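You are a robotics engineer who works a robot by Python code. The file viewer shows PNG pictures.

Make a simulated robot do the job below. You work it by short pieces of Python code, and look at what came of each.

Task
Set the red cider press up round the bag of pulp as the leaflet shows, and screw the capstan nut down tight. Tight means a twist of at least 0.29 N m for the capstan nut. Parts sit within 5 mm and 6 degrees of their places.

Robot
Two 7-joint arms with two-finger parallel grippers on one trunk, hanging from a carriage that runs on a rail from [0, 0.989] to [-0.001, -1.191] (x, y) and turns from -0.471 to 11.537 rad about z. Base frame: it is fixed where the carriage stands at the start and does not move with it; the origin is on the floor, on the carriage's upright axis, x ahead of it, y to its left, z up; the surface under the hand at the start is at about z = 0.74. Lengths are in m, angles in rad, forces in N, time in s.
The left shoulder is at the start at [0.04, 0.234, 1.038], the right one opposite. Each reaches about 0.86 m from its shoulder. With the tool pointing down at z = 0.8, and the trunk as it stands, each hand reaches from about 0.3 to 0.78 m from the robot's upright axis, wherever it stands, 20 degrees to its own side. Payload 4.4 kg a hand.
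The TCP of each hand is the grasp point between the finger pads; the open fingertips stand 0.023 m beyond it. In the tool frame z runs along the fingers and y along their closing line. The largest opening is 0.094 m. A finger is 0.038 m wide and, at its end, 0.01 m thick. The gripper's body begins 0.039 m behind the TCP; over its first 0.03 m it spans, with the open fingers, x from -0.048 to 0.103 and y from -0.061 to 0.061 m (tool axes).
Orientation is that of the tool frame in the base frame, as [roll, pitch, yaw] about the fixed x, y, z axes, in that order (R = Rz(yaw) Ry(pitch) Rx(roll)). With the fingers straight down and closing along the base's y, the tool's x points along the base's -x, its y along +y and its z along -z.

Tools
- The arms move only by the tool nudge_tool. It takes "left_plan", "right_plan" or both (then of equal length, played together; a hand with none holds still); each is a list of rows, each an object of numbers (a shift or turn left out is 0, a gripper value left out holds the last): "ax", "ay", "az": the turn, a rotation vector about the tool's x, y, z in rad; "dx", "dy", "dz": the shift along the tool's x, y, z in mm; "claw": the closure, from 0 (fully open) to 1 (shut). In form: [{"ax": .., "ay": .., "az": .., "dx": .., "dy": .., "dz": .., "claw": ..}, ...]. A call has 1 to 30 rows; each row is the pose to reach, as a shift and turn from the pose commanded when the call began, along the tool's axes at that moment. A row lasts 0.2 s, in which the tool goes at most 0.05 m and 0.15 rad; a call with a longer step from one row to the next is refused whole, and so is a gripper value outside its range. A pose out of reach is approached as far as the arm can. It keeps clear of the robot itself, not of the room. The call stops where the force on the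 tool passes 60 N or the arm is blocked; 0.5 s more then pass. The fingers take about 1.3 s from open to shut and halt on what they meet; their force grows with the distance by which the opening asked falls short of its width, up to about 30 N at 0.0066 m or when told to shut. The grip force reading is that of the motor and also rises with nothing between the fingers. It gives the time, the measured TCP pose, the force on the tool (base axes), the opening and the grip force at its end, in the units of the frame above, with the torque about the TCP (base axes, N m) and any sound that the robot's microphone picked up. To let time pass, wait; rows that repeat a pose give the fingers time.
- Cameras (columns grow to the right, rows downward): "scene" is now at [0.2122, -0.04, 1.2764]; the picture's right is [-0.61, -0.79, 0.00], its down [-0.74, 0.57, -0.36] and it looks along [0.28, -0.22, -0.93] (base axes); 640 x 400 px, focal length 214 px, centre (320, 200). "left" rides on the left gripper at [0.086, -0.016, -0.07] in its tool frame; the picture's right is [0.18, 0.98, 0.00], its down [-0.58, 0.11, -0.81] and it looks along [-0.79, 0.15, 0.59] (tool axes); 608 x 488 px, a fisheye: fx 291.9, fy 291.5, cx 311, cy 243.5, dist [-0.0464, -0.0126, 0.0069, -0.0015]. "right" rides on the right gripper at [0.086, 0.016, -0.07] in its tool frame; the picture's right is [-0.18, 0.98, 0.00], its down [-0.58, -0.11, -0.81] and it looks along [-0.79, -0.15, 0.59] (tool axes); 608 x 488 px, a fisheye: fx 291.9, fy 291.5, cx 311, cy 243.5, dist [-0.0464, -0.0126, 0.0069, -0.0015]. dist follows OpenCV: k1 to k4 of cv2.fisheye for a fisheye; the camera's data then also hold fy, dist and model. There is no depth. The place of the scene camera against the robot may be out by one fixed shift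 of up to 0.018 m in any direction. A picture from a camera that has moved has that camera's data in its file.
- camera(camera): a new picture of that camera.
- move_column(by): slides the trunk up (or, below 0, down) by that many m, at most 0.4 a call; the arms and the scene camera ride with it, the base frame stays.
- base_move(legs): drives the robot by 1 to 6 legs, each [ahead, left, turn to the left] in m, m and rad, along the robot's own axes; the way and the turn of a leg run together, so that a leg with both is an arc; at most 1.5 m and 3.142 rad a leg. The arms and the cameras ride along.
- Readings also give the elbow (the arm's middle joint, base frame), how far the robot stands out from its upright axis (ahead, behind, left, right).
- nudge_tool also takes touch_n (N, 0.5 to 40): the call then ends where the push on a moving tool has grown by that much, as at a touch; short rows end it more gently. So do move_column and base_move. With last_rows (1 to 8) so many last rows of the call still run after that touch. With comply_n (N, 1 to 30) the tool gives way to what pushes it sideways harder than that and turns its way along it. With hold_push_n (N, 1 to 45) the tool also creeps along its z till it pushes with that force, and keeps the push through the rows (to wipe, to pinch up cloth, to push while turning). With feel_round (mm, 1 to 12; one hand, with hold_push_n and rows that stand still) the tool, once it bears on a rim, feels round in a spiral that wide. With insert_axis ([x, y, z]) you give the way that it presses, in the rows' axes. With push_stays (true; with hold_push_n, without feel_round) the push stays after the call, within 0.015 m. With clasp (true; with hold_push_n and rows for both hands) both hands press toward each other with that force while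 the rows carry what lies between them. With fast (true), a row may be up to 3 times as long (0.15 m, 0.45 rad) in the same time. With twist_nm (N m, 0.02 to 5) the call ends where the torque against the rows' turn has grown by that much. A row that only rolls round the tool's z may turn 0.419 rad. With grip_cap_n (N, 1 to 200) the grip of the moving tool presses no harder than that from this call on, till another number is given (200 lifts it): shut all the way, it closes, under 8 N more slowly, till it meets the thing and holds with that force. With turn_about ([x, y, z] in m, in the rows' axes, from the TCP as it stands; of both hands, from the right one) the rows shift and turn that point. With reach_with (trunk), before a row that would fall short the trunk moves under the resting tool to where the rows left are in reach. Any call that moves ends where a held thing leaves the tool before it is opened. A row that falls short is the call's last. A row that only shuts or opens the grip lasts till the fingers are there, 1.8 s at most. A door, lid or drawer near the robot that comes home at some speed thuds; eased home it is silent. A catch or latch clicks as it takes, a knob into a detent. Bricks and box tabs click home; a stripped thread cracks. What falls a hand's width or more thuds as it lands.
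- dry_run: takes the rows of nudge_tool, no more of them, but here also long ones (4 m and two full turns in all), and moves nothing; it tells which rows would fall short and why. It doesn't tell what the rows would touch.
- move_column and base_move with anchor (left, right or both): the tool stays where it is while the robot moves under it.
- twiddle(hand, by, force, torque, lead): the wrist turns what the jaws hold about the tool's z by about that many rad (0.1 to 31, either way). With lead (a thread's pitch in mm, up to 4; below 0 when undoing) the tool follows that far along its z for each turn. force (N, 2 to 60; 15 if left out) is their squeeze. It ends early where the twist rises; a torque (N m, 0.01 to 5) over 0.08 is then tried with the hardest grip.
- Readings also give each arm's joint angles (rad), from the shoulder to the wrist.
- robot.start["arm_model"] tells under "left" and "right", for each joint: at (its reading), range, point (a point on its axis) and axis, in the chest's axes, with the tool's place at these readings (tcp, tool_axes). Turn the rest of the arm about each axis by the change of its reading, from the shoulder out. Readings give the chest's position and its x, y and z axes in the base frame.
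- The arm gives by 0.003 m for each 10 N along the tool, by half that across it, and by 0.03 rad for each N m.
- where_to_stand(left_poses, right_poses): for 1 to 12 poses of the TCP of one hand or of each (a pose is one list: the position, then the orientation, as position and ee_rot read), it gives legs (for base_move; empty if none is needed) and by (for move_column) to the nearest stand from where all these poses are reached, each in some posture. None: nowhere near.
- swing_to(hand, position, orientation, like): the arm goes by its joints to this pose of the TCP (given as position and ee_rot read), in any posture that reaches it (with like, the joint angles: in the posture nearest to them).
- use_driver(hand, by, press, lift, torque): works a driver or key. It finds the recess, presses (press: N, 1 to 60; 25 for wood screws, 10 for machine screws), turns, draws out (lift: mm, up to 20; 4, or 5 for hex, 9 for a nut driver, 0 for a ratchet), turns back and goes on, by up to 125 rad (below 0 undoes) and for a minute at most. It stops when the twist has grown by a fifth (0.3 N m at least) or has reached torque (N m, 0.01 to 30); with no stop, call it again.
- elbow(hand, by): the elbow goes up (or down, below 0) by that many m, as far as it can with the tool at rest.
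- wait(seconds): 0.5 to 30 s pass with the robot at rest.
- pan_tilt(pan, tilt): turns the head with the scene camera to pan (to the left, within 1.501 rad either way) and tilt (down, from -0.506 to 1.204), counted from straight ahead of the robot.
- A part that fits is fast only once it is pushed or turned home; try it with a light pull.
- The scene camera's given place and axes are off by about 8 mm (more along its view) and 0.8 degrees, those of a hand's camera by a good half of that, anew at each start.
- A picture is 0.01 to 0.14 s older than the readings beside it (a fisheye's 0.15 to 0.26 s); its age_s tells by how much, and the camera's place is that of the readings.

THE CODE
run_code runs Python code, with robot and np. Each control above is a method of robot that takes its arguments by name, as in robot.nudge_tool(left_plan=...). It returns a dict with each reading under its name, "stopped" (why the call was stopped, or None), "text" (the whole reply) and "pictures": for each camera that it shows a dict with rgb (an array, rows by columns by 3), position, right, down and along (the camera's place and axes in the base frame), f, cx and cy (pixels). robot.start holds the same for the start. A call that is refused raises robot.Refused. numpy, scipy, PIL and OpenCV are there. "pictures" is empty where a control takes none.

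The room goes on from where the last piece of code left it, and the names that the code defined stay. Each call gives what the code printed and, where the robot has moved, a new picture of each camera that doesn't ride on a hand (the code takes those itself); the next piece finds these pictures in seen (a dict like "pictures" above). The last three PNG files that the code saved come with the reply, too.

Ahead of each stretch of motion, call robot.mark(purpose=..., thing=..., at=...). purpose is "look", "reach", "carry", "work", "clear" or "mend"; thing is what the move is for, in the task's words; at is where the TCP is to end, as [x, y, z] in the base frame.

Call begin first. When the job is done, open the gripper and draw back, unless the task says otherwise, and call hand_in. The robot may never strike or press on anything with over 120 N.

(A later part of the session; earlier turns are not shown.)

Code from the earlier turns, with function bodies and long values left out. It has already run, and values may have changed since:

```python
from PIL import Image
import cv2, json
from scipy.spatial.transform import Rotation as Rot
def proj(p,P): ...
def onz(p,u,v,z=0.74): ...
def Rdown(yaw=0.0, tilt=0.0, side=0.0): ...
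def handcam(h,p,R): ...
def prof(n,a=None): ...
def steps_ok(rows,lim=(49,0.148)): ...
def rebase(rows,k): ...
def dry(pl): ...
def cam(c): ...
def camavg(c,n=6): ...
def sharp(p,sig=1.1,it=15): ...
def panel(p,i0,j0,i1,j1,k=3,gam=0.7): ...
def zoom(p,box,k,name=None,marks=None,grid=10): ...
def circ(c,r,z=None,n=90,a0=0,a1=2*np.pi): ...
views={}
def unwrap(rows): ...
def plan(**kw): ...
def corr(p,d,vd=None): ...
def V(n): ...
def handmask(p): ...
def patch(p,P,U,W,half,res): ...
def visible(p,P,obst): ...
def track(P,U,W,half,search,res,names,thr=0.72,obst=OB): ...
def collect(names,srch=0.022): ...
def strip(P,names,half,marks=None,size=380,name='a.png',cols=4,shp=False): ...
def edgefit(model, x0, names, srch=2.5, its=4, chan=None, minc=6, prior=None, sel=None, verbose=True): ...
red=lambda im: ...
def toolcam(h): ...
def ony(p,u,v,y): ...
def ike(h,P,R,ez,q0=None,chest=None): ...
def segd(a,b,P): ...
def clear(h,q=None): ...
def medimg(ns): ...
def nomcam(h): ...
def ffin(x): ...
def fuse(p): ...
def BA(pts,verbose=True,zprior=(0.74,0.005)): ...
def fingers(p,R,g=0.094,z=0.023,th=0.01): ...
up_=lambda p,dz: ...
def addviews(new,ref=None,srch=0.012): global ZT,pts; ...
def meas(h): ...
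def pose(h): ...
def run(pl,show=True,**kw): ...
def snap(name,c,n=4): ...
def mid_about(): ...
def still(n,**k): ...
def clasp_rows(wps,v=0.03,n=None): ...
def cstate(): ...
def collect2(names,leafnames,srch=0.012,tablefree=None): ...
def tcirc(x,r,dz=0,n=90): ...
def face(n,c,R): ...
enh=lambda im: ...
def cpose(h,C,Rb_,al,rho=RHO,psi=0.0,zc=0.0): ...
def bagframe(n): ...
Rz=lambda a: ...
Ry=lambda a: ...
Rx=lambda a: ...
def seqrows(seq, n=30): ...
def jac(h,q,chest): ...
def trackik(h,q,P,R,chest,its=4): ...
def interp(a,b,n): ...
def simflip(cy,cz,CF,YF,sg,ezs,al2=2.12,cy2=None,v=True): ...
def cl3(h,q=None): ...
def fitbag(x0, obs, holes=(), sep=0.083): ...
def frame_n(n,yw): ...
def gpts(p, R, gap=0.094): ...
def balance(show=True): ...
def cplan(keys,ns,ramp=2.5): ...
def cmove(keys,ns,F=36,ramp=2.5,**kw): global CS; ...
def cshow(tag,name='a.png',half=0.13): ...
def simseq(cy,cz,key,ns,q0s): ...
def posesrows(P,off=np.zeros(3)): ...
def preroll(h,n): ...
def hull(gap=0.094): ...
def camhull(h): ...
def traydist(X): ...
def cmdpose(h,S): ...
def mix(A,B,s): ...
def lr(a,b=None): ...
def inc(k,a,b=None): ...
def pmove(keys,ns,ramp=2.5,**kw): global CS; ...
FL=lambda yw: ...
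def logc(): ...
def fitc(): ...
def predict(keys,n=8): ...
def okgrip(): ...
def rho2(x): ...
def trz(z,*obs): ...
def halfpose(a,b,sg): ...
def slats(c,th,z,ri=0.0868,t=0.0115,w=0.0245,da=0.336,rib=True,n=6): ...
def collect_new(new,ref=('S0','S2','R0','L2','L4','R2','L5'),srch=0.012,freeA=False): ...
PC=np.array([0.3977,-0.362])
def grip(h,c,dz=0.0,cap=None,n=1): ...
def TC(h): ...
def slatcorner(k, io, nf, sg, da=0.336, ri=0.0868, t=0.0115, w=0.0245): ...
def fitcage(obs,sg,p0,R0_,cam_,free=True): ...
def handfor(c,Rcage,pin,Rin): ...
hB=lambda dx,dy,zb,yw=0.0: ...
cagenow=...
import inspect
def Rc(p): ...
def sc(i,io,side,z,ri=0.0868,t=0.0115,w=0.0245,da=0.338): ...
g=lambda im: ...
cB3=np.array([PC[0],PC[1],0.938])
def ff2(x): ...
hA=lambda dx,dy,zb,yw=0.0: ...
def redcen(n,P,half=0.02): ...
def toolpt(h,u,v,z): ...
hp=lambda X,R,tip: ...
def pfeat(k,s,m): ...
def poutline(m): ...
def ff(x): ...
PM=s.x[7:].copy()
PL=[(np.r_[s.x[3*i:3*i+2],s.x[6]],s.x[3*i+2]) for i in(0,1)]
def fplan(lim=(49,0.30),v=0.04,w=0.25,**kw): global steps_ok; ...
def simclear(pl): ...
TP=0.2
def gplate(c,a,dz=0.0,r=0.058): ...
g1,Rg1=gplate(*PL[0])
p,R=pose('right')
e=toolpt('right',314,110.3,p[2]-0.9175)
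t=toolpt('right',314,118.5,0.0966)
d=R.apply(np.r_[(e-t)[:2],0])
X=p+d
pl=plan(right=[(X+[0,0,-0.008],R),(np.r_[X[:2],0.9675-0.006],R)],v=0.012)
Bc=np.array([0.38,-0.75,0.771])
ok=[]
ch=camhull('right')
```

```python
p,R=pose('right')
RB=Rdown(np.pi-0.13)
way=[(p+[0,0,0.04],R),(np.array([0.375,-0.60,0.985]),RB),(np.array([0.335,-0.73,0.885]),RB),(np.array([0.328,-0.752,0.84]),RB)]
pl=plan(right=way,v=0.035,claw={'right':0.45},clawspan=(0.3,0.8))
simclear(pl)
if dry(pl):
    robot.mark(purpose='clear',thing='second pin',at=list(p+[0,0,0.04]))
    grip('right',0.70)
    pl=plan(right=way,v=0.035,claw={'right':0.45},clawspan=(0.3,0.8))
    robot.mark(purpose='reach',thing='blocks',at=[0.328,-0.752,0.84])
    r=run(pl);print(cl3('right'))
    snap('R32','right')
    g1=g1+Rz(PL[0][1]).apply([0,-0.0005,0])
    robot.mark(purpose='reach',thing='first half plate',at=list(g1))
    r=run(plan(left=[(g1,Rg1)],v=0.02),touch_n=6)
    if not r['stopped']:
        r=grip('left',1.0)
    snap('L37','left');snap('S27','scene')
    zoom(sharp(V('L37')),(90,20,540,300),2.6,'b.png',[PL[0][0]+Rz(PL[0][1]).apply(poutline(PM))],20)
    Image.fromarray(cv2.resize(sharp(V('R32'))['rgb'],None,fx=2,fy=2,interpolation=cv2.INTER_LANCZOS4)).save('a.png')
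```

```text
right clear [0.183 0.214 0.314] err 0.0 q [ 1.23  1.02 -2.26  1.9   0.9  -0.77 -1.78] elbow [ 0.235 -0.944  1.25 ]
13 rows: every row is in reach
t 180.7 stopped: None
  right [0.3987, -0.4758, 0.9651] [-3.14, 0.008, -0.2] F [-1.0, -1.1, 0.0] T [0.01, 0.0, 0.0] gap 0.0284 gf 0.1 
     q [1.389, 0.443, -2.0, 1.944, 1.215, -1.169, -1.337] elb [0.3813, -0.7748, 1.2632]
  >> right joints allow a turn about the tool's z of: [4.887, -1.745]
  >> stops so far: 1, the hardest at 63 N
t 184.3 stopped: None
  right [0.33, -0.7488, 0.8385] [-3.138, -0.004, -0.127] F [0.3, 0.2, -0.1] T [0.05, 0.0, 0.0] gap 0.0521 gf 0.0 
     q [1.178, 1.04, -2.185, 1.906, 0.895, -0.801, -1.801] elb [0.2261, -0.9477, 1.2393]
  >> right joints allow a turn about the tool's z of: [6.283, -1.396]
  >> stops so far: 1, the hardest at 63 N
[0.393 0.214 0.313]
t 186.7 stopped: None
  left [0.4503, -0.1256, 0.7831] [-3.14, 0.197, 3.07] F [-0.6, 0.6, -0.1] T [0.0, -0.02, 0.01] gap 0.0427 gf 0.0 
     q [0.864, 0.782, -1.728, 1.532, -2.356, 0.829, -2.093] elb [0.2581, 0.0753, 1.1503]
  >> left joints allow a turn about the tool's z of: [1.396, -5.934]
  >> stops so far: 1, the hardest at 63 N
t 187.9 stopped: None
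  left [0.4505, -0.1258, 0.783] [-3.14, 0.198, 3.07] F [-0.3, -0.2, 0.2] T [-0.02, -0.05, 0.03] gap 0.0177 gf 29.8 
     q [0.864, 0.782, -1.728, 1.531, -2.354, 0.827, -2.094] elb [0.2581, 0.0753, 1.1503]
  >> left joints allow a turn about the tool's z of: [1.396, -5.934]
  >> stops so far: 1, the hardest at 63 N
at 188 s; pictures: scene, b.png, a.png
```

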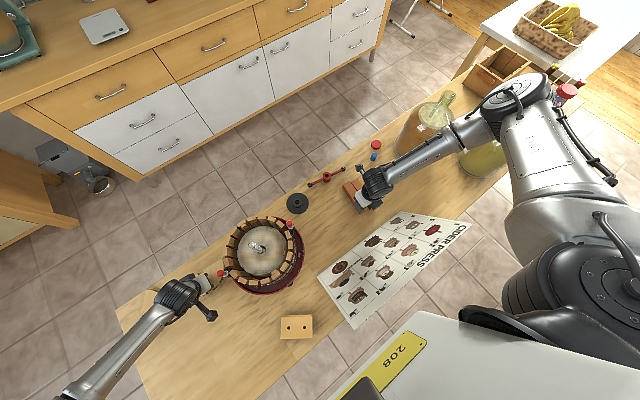

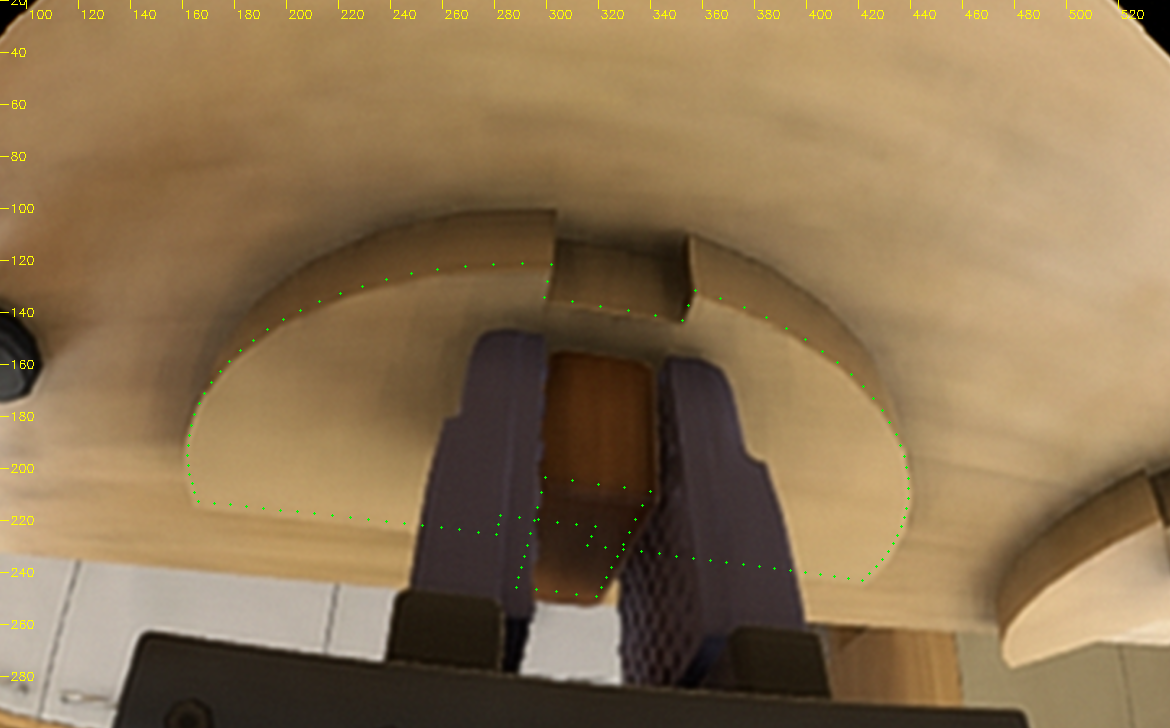

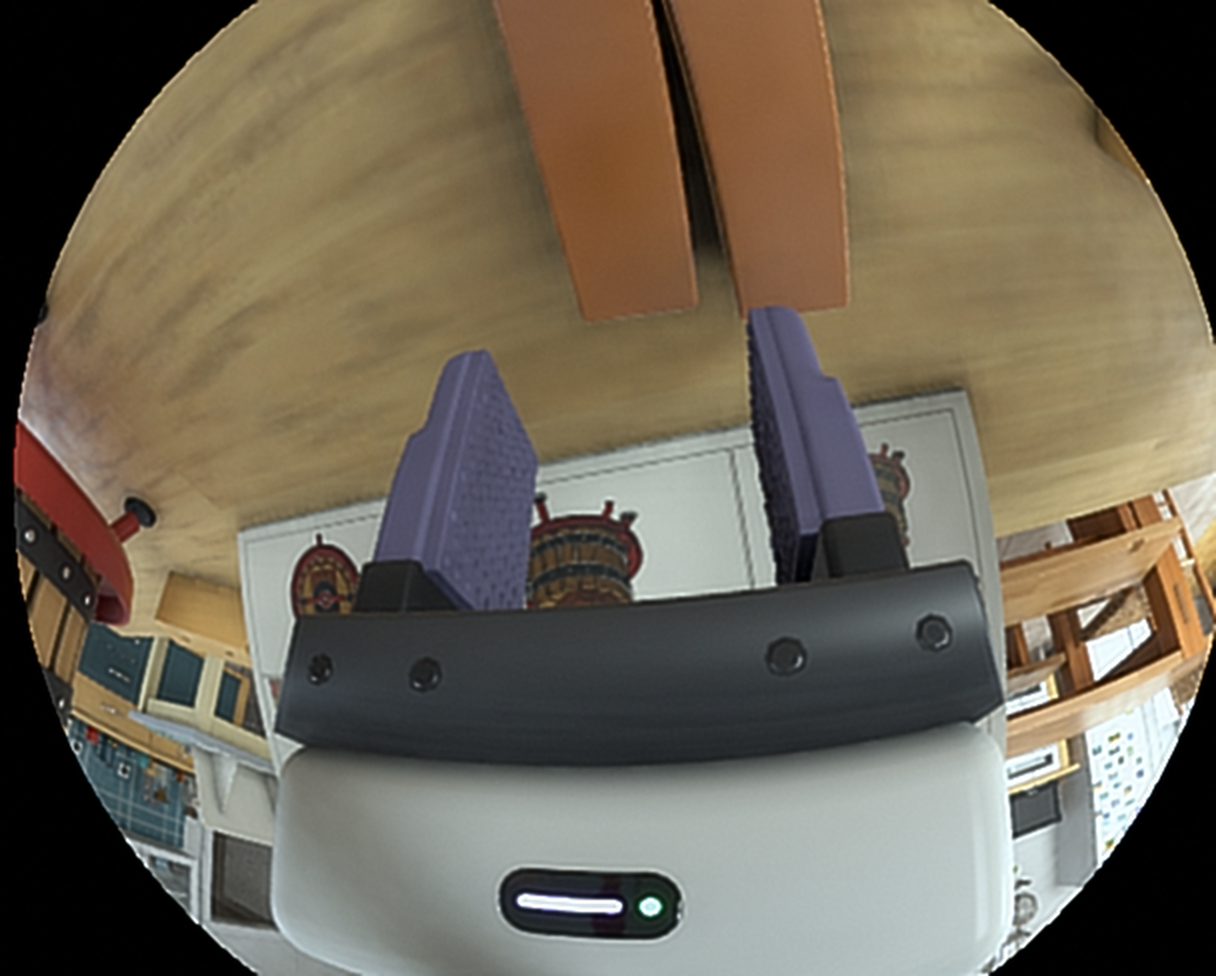

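```python
p,R=pose('left')
pinP=R.inv().apply(PL[0][0]-p);RinP=R.inv()*Rz(PL[0][1]);print(pinP,RinP.as_euler('xyz'))
hP=lambda x,y,z,a:handfor([x,y,z],Rz(a),pinP,RinP)
a0=PL[0][1]
way=[(p+[0,0,0.05],R),hP(0.46,-0.115,0.91,a0+0.02),hP(0.39,-0.20,0.99,np.pi),hP(0.372,-0.33,0.985,np.pi),hP(0.385,-0.362,0.968,np.pi),hP(PC[0]-0.0005,PC[1],0.958,np.pi)]
pl=plan(left=way,v=0.03)
# clearance of the plate outline from the press along the path
out=np.vstack([poutline(PM)[poutline(PM)[:,2]==0]+[0,0,dz] for dz in(0,-0.014)])
def platecheck(pl):
    p0,R0=pose('left');res=[]
    for b in pl['left_plan']:
        P=p0+R0.apply(np.array([b['dx'],b['dy'],b['dz']])/1000);R=R0*Rot.from_rotvec([b['ax'],b['ay'],b['az']])
        X=P+R.apply(pinP)+(R*RinP).apply(out);rr=np.hypot(X[:,0]-PC[0],X[:,1]-PC[1])
        dc=np.maximum(rr-0.103,X[:,2]-0.939).min();dt=np.maximum(rr-0.132,X[:,2]-0.83).min()
        dk=min(np.maximum(np.hypot(X[:,0]-PC[0],X[:,1]-PC[1]-s*0.113)-0.009,X[:,2]-0.964).min() for s in(1,-1))
        ds=np.maximum(rr-0.008,X[:,2]-1.004).min();res.append([dc,dt,dk,ds])
    print((np.array(res).T*1000).round().astype(int))
platecheck(pl);simclear(pl);dry(pl)
```

```text
[-0.0516  0.0002  0.0409] [3.1409 0.1984 0.0005]
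[[ 70  70  70  70  69  68  63  48  24  31  37  37  36  35  33  24  12   5]
 [ 41  41  41  41  40  55  78 102 124 140 146 146 145 144 142 133 121 114]
 [ 70  70  69  66  62  56  49  31   6   6  12  12  12  16  18  20  21  19]
 [165 165 165 165 164 163 158 143 119  93  69  44  19  17  19  14   7   3]]
left clear [0.171 0.283 0.803] err 0.0 q [ 1.03  0.44 -1.65  2.18 -2.35  1.63 -1.4 ] elbow [ 0.34  -0.037  1.154]
18 rows: every row is in reach
at 188 s; pictures: scene
```

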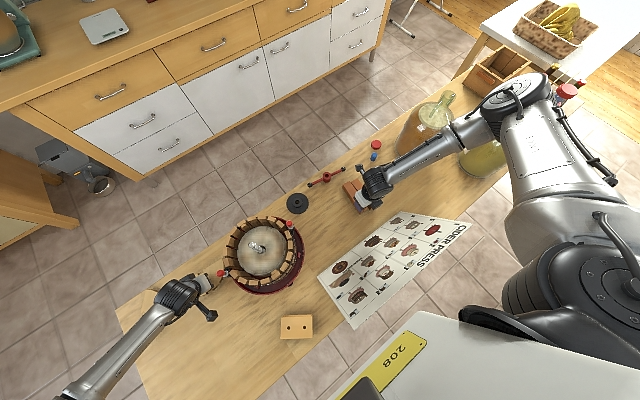

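```python
way=[(p+[0,0,0.05],R),hP(0.465,-0.11,0.93,a0+0.02),hP(0.395,-0.17,1.003,np.pi),hP(0.372,-0.32,0.998,np.pi),hP(0.385,-0.362,0.972,np.pi),hP(PC[0]-0.0005,PC[1],0.959,np.pi)]
pl=plan(left=way,v=0.03);platecheck(pl)
robot.mark(purpose='carry',thing='first half plate',at=list(hP(PC[0],PC[1],0.918,np.pi)[0]))
r=run(pl)
snap('L38','left');snap('S28','scene')
cc_,Rcg_=cagenow(pinP,RinP);print(cc_,Rcg_.as_euler('xyz'))
mk=[cc_+Rcg_.apply(poutline(PM)),slats(cB3,np.pi,0.938,da=0.338),slats(cB3,0,0.938,da=0.338)]
zoom(sharp(V('L38')),(90,40,540,300),2.6,'b.png',mk,20)
zoom(V('S28'),(210,205,310,300),10,'a.png',mk,10)
```

```text
[[ 70  70  70  72  73  74  73  63  45  44  50  50  49  48  47  44  28  14   6]
 [ 41  41  41  43  44  61  86 111 135 153 159 159 158 157 156 153 137 123 115]
 [ 70  70  70  69  67  65  61  49  27  19  25  25  24  23  22  19  21  21  19]
 [165 165 165 167 168 169 168 158 140 118  96  71  43  19  18  19  12   6   3]]
t 192.1 stopped: None
  left [0.3396, -0.3623, 0.9895] [3.14, 0.201, -3.139] F [0.1, -0.4, -1.0] T [0.0, 0.02, 0.0] gap 0.0177 gf 29.5 
     q [1.038, 0.44, -1.66, 2.183, -2.34, 1.634, -1.386] elb [0.3392, -0.039, 1.1594]
  >> left joints allow a turn about the tool's z of: [2.269, -4.887]
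  >> stops so far: 1, the hardest at 63 N
[ 0.3977 -0.3623  0.9589] [-0.001   0.001  -3.1401]
at 192 s; pictures: scene, b.png, a.png
```

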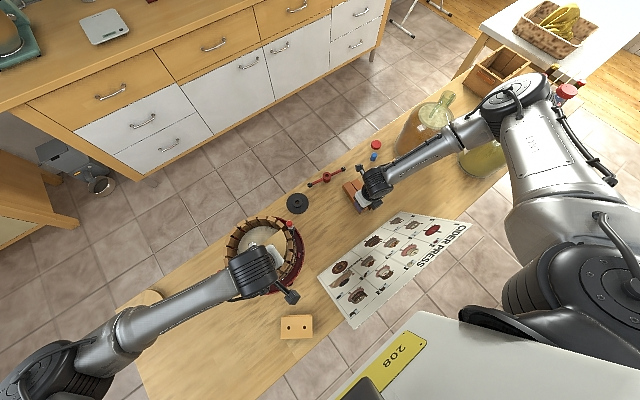

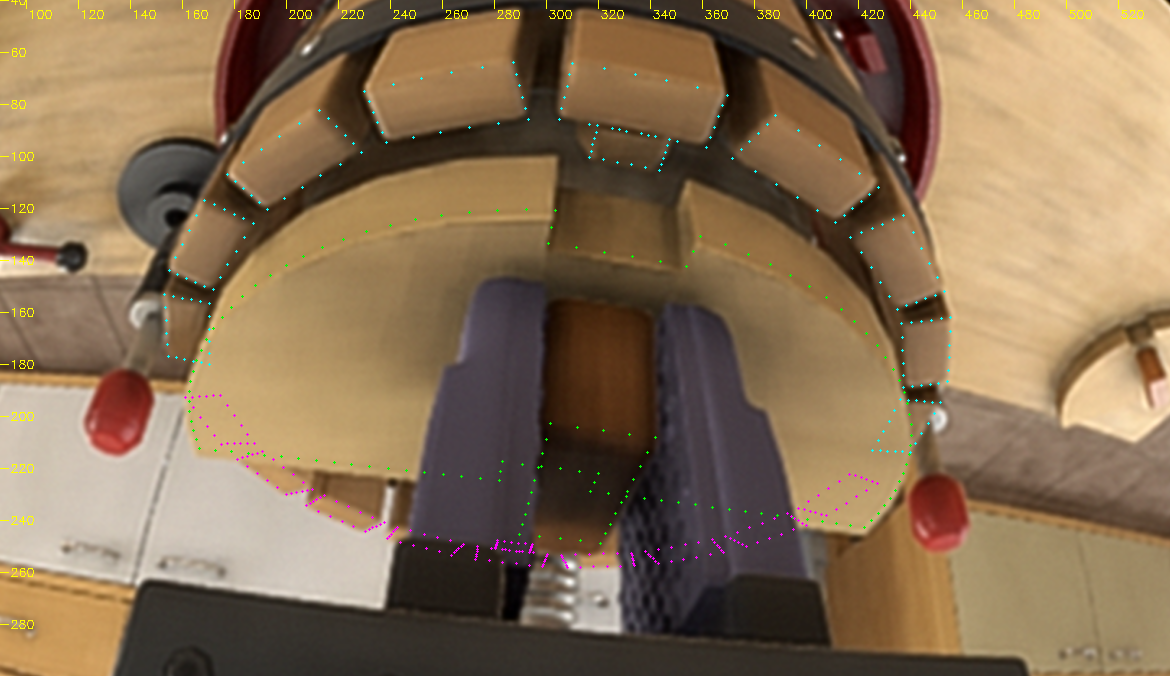

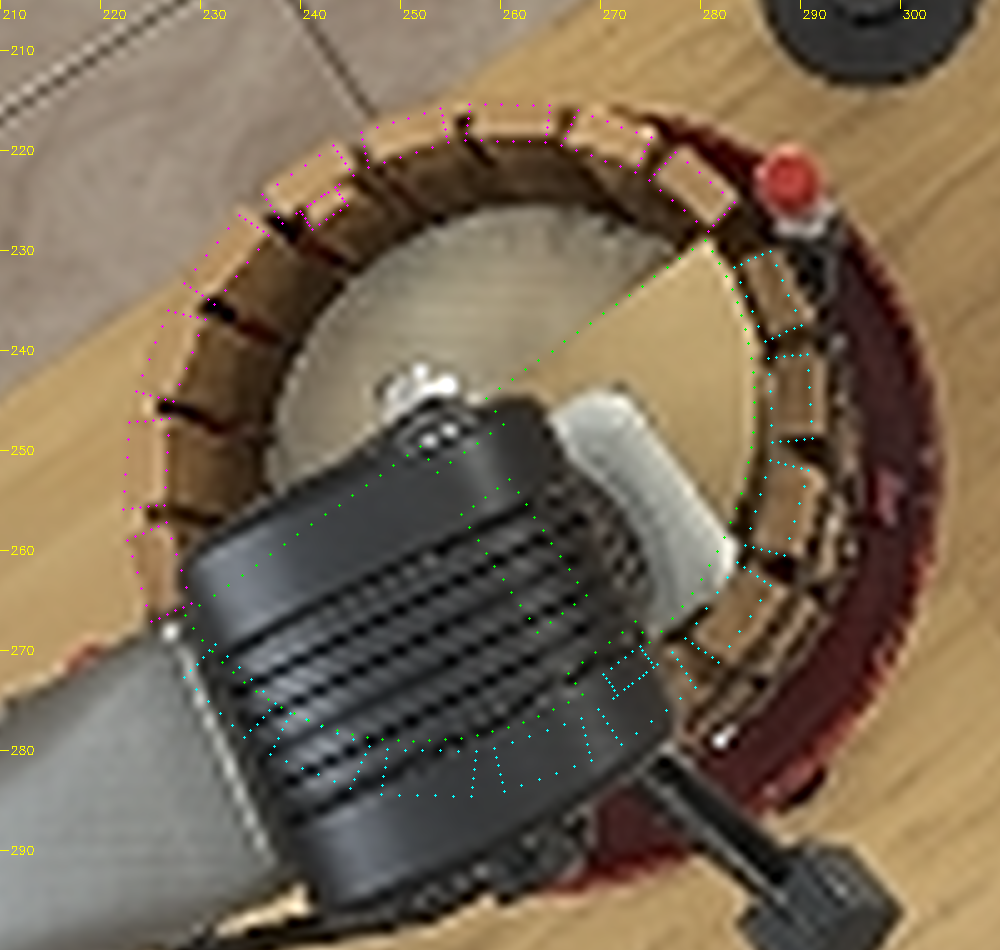

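```python
pl=plan(left=[hP(PC[0],PC[1],0.94,np.pi),hP(PC[0],PC[1],0.908,np.pi)],v=0.01)
r=run(pl,touch_n=4)
snap('L39','left');snap('S29','scene')
cc_,Rcg_=cagenow(pinP,RinP);print(cc_,Rcg_.as_euler('xyz'))
mk=[cc_+Rcg_.apply(poutline(PM)),slats(cB3,np.pi,0.938,da=0.338),slats(cB3,0,0.938,da=0.338)]
zoom(sharp(V('L39')),(90,40,540,300),2.6,'b.png',mk,20)
zoom(V('S29'),(210,205,310,300),10,'a.png',mk,10)
```

```text
t 194.8 stopped: stopped in row 7 (left hand): the force on the tool changed by as much as was asked; the commanded pose now lies on the row's line, as far along as the tool got
  left [0.3394, -0.3608, 0.9484] [3.14, 0.201, -3.139] F [0.2, 0.1, -0.5] T [0.02, 0.03, -0.02] gap 0.0177 gf 30.0 
     q [0.988, 0.44, -1.712, 2.105, -2.419, 1.555, -1.407] elb [0.3329, -0.0375, 1.14]
  >> left joints allow a turn about the tool's z of: [2.269, -5.061]
  >> stops so far: 1, the hardest at 63 N
  >> stopped in row 7 (left hand): the force on the tool changed by as much as was asked; the commanded pose now lies on the row's line, as far along as the tool got
[ 0.3983 -0.3615  0.9185] [-0.0026  0.0019 -3.1386]
at 195 s; pictures: scene, b.png, a.png
```

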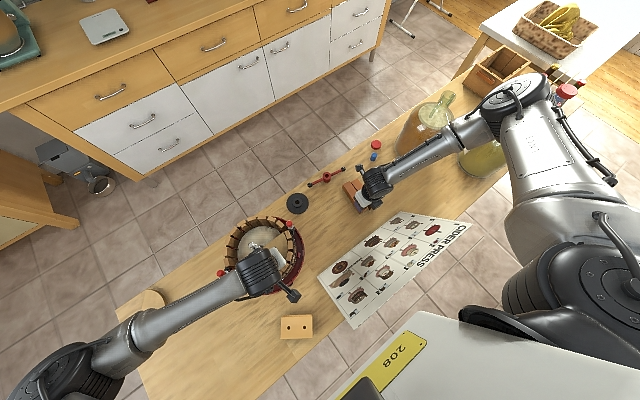

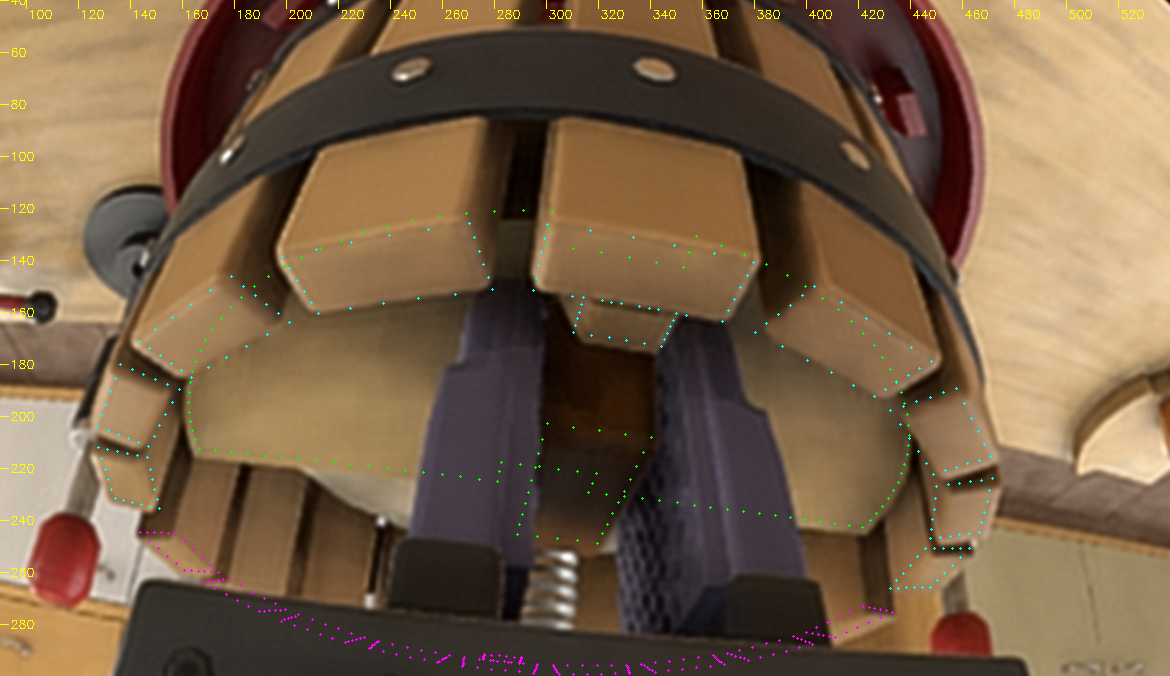

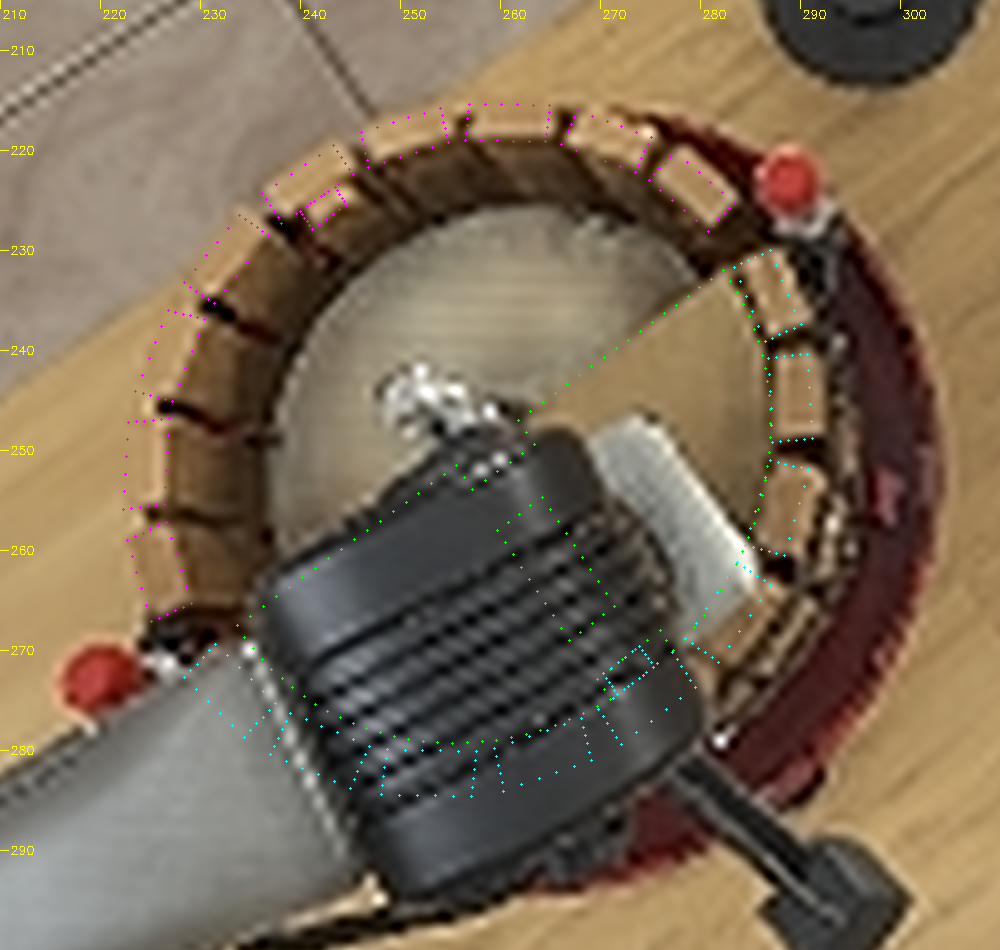

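```python
ZP=0.9185
p,R=pose('left')
g2,Rg2=gplate(*PL[1])
way=[(p+[-0.002,0,0.05],R),(np.array([0.36,-0.23,1.015]),Rdown(0.3,TP)),(np.array([0.44,-0.03,0.93]),Rdown(0.8,TP)),(g2+[0,0,0.048],Rg2)]
pl=plan(left=way,v=0.035,claw={'left':0.55},clawspan=(0.3,0.7));simclear(pl)
if dry(pl):
    robot.mark(purpose='clear',thing='first half plate',at=list(p+[0,0,0.05]))
    grip('left',0.70)
    pl=plan(left=way,v=0.035,claw={'left':0.55},clawspan=(0.3,0.7))
    robot.mark(purpose='reach',thing='second half plate',at=list(g2))
    r=run(pl)
    snap('L40','left');snap('S30','scene')
    zoom(sharp(V('L40')),(130,0,500,300),3,'b.png',[PL[1][0]+Rz(PL[1][1]).apply(poutline(PM))],20)
    zoom(V('S30'),(210,205,310,300),10,'a.png',[np.r_[PC[:2],ZP]+Rz(np.pi).apply(poutline(PM))],10)
```

```text
left clear [0.151 0.275 0.799] err 0.0 q [ 0.85  1.   -1.54  1.43 -2.17  0.95 -1.51] elbow [0.211 0.13  1.188]
17 rows: every row is in reach
t 195.6 stopped: None
  left [0.3394, -0.3607, 0.9484] [3.14, 0.201, -3.139] F [-0.3, 0.7, 0.1] T [0.03, -0.02, 0.0] gap 0.0287 gf 0.1 
     q [0.988, 0.44, -1.712, 2.105, -2.421, 1.555, -1.407] elb [0.3329, -0.0375, 1.14]
  >> left joints allow a turn about the tool's z of: [2.269, -5.061]
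  >> stops so far: 1, the hardest at 63 N
t 199.4 stopped: None
  left [0.4688, 0.0507, 0.8291] [3.141, 0.189, -2.193] F [0.0, -0.3, 0.1] T [-0.02, 0.05, 0.0] gap 0.0425 gf 0.0 
     q [0.829, 0.997, -1.517, 1.417, -2.157, 0.953, -1.532] elb [0.2112, 0.1309, 1.1834]
  >> left joints allow a turn about the tool's z of: [1.571, -5.236]
  >> stops so far: 1, the hardest at 63 N
at 199 s; pictures: scene, b.png, a.png
```

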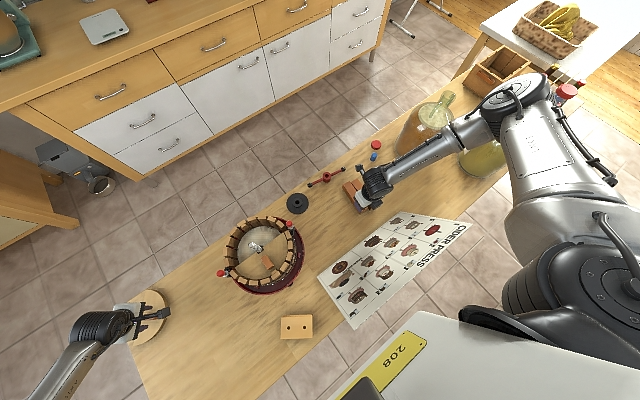

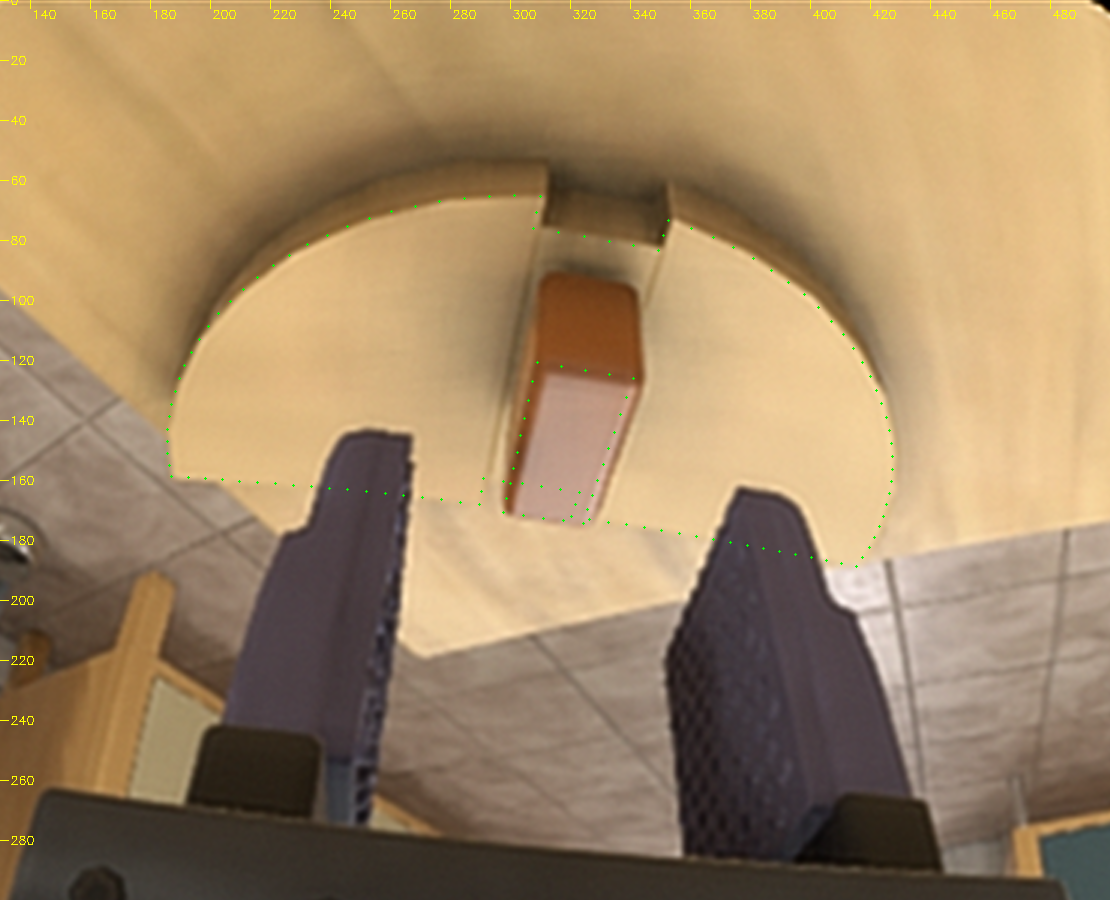

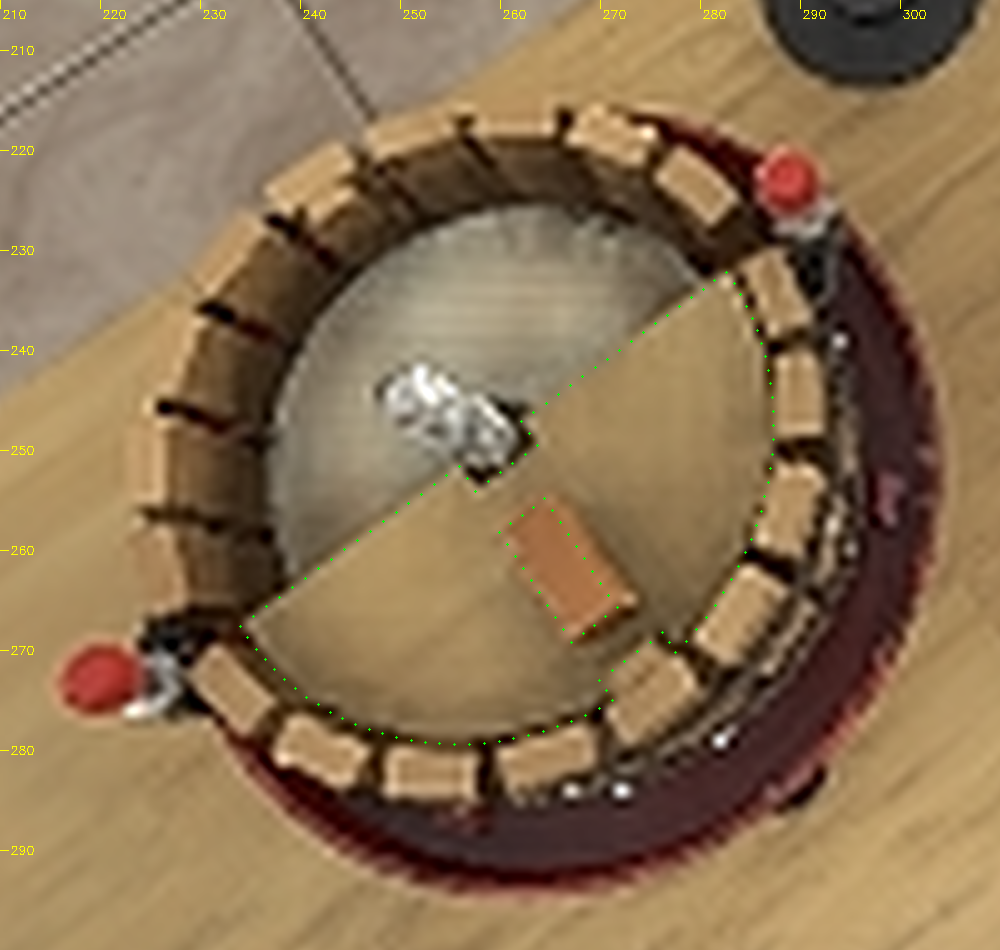

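```python
r=run(plan(left=[(g2,Rg2)],v=0.02),touch_n=6)
if not r['stopped']:
    r=grip('left',1.0)
    snap('L41','left')
    p,R=pose('left')
    pinP=R.inv().apply(PL[1][0]-p);RinP=R.inv()*Rz(PL[1][1]);print(pinP,RinP.as_euler('xyz'))
    a0=PL[1][1]
    zoom(sharp(V('L41')),(90,40,540,300),2.6,'c.png',[PL[1][0]+Rz(PL[1][1]).apply(poutline(PM))],20)
    way=[(p+[0,0,0.04],R),hP(0.47,0.03,0.90,-1.4),hP(0.435,-0.14,1.0,-0.4),hP(0.424,-0.32,0.998,0),hP(0.411,-0.362,0.972,0),hP(PC[0]+0.0005,PC[1],0.959,0)]
    pl=plan(left=way,v=0.03);platecheck(pl);simclear(pl)
    if dry(pl):
        robot.mark(purpose='carry',thing='second half plate',at=list(hP(PC[0],PC[1],ZP,0)[0]))
        r=run(pl)
        snap('L42','left');snap('S31','scene')
        cc_,Rcg_=cagenow(pinP,RinP);print(cc_,Rcg_.as_euler('xyz'))
        mk=[cc_+Rcg_.apply(poutline(PM)),slats(cB3,np.pi,0.938,da=0.338),slats(cB3,0,0.938,da=0.338)]
        zoom(sharp(V('L42')),(90,40,540,300),2.6,'b.png',mk,20)
        zoom(V('S31'),(210,205,310,300),10,'a.png',mk,10)
```

```text
t 201.6 stopped: None
  left [0.4692, 0.0505, 0.7837] [3.141, 0.201, -2.185] F [-0.5, -0.3, 1.1] T [-0.02, 0.0, -0.01] gap 0.0425 gf 0.1 
     q [0.775, 0.913, -1.525, 1.271, -2.176, 0.869, -1.543] elb [0.217, 0.1116, 1.1604]
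  >> left joints allow a turn about the tool's z of: [1.571, -5.236]
  >> stops so far: 1, the hardest at 63 N
t 202.8 stopped: None
  left [0.469, 0.0507, 0.7837] [3.141, 0.201, -2.185] F [-0.8, -0.2, 0.6] T [0.03, 0.09, -0.03] gap 0.0177 gf 29.5 
     q [0.775, 0.913, -1.525, 1.272, -2.176, 0.869, -1.543] elb [0.217, 0.1116, 1.1604]
  >> left joints allow a turn about the tool's z of: [1.571, -5.236]
  >> stops so far: 1, the hardest at 63 N
[-0.0509  0.0003  0.0413] [-3.1397  0.2006  0.0016]
[[283 283 283 276 263 244 225 206 186 164 141 115  88  59  47  47  47  46  46  44  28  13   6]
 [254 254 254 247 234 215 196 177 157 135 117 133 146 154 156 156 156 155 155 153 137 122 115]
 [268 268 267 260 246 228 209 189 169 148 124  99  71  42  22  22  22  24  23  19  21  21  19]
 [378 378 378 371 358 339 320 301 281 259 236 210 183 154 123  90  54  21  17  19  12   6   3]]
left clear [0.166 0.422 0.8  ] err 0.0 q [ 0.92  0.33 -1.23  1.64 -1.99  1.77  1.19] elbow [ 0.335 -0.074  1.127]
23 rows: every row is in reach
t 207.8 stopped: None
  left [0.4563, -0.3606, 0.9912] [3.135, 0.201, -0.006] F [0.6, 0.3, -0.9] T [-0.02, -0.01, -0.04] gap 0.0177 gf 29.7 
     q [0.977, 0.36, -1.306, 1.648, -1.929, 1.705, 1.213] elb [0.3441, -0.0645, 1.148]
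  >> left joints allow a turn about the tool's z of: [4.189, -1.92]
  >> stops so far: 1, the hardest at 63 N
[ 0.3985 -0.3616  0.9597] [-0.003   0.0005 -0.0031]
at 208 s; pictures: scene, c.png, b.png, a.png
```

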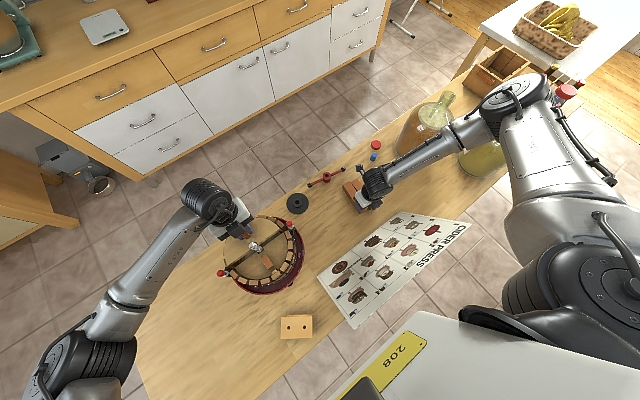

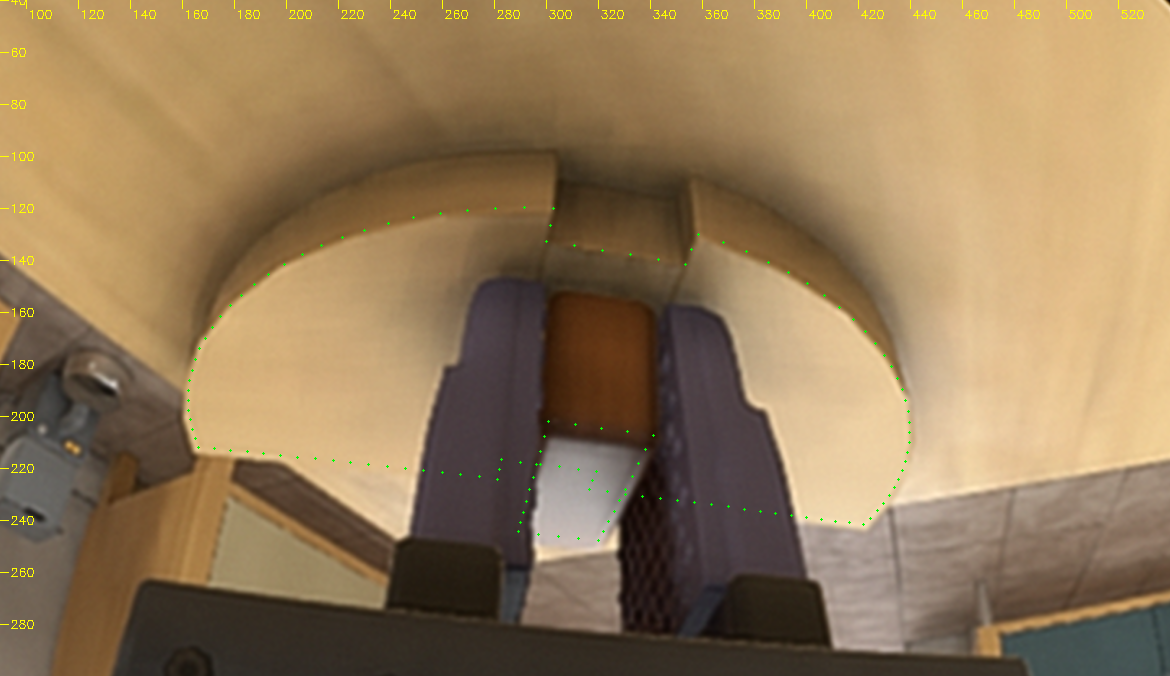

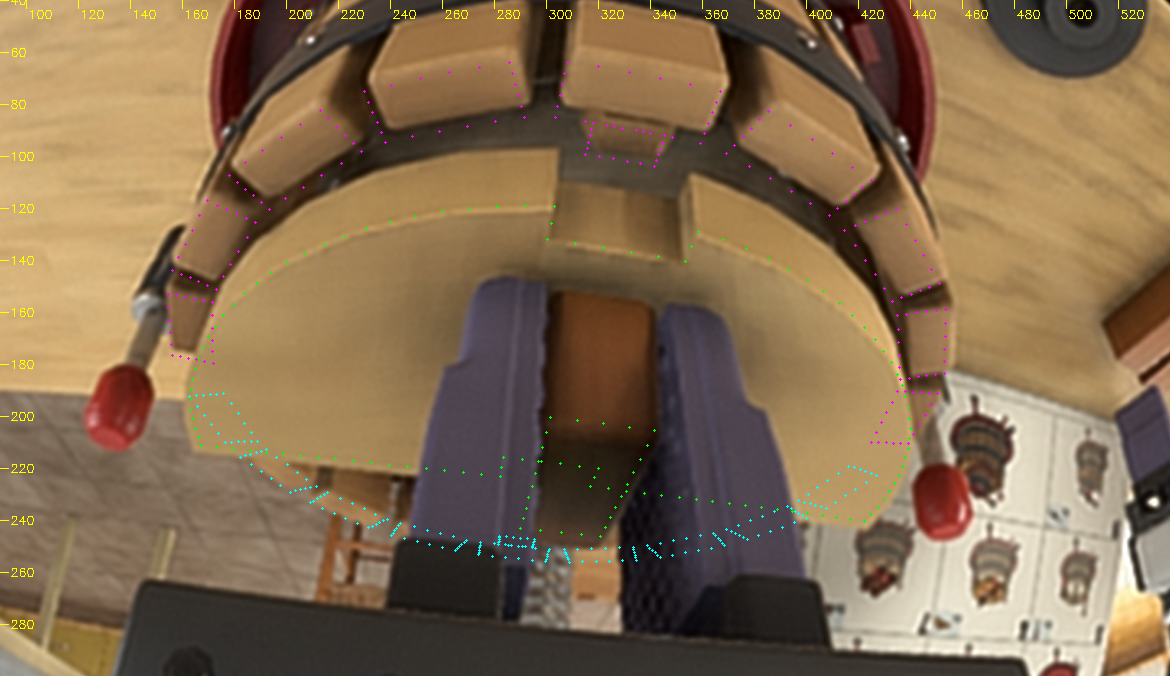

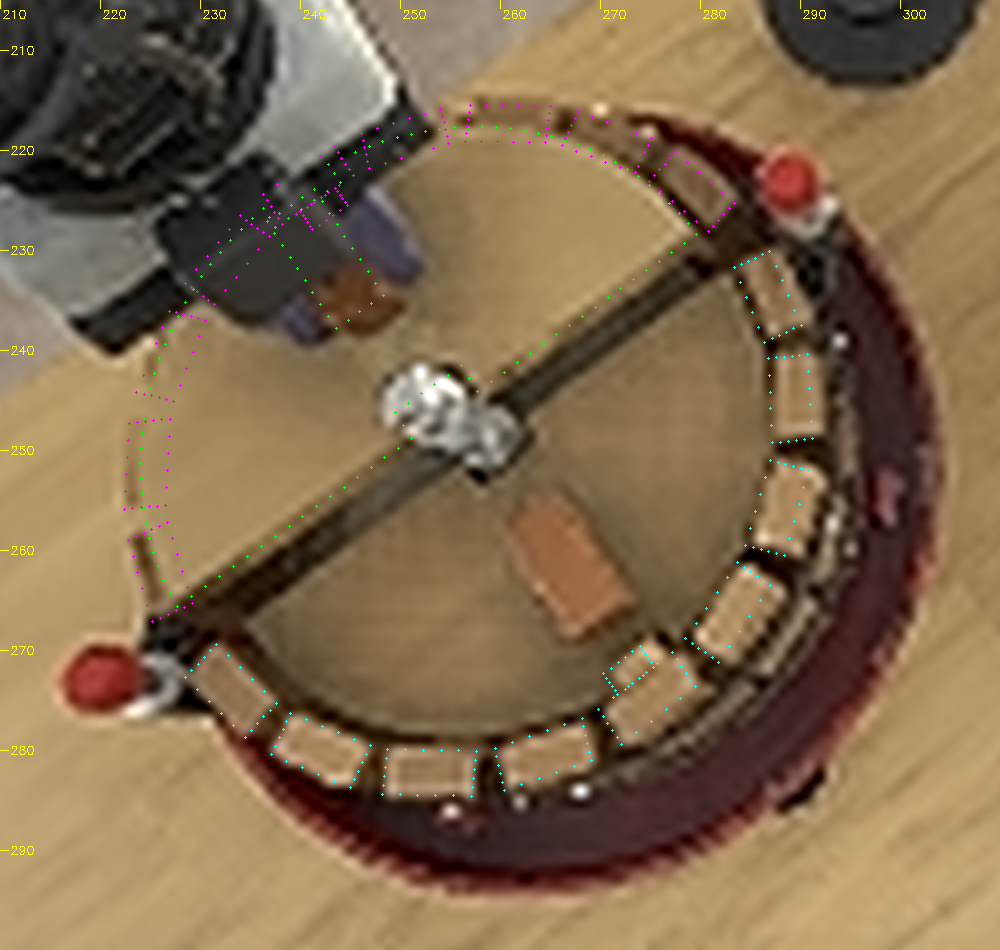

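```python
pl=plan(left=[hP(PC[0]+0.0017,PC[1]-0.0003,0.945,0),hP(PC[0]+0.0017,PC[1]-0.0003,0.908,0)],v=0.01)
r=run(pl,touch_n=4)
snap('L43','left');snap('S32','scene')
cc_,Rcg_=cagenow(pinP,RinP);print(cc_,Rcg_.as_euler('xyz'))
mk=[cc_+Rcg_.apply(poutline(PM)),slats(cB3,np.pi,0.938,da=0.338),slats(cB3,0,0.938,da=0.338)]
zoom(sharp(V('L43')),(90,40,540,300),2.6,'b.png',mk,20)
zoom(V('S32'),(210,205,310,300),10,'a.png',None,10)
```

```text
t 210.4 stopped: stopped in row 7 (left hand): the force on the tool changed by as much as was asked; the commanded pose now lies on the row's line, as far along as the tool got
  left [0.4571, -0.3618, 0.9486] [3.139, 0.198, 0.0] F [-0.6, 0.2, 0.0] T [-0.1, 0.0, 0.01] gap 0.0177 gf 31.0 
     q [0.932, 0.342, -1.342, 1.573, -1.983, 1.634, 1.173] elb [0.3393, -0.0692, 1.1288]
  >> left joints allow a turn about the tool's z of: [4.189, -2.094]
  >> stops so far: 1, the hardest at 63 N
  >> stopped in row 7 (left hand): the force on the tool changed by as much as was asked; the commanded pose now lies on the row's line, as far along as the tool got
[ 0.3983 -0.3633  0.918 ] [-0.001  -0.0011 -0.0003]
at 210 s; pictures: scene, b.png, a.png
```

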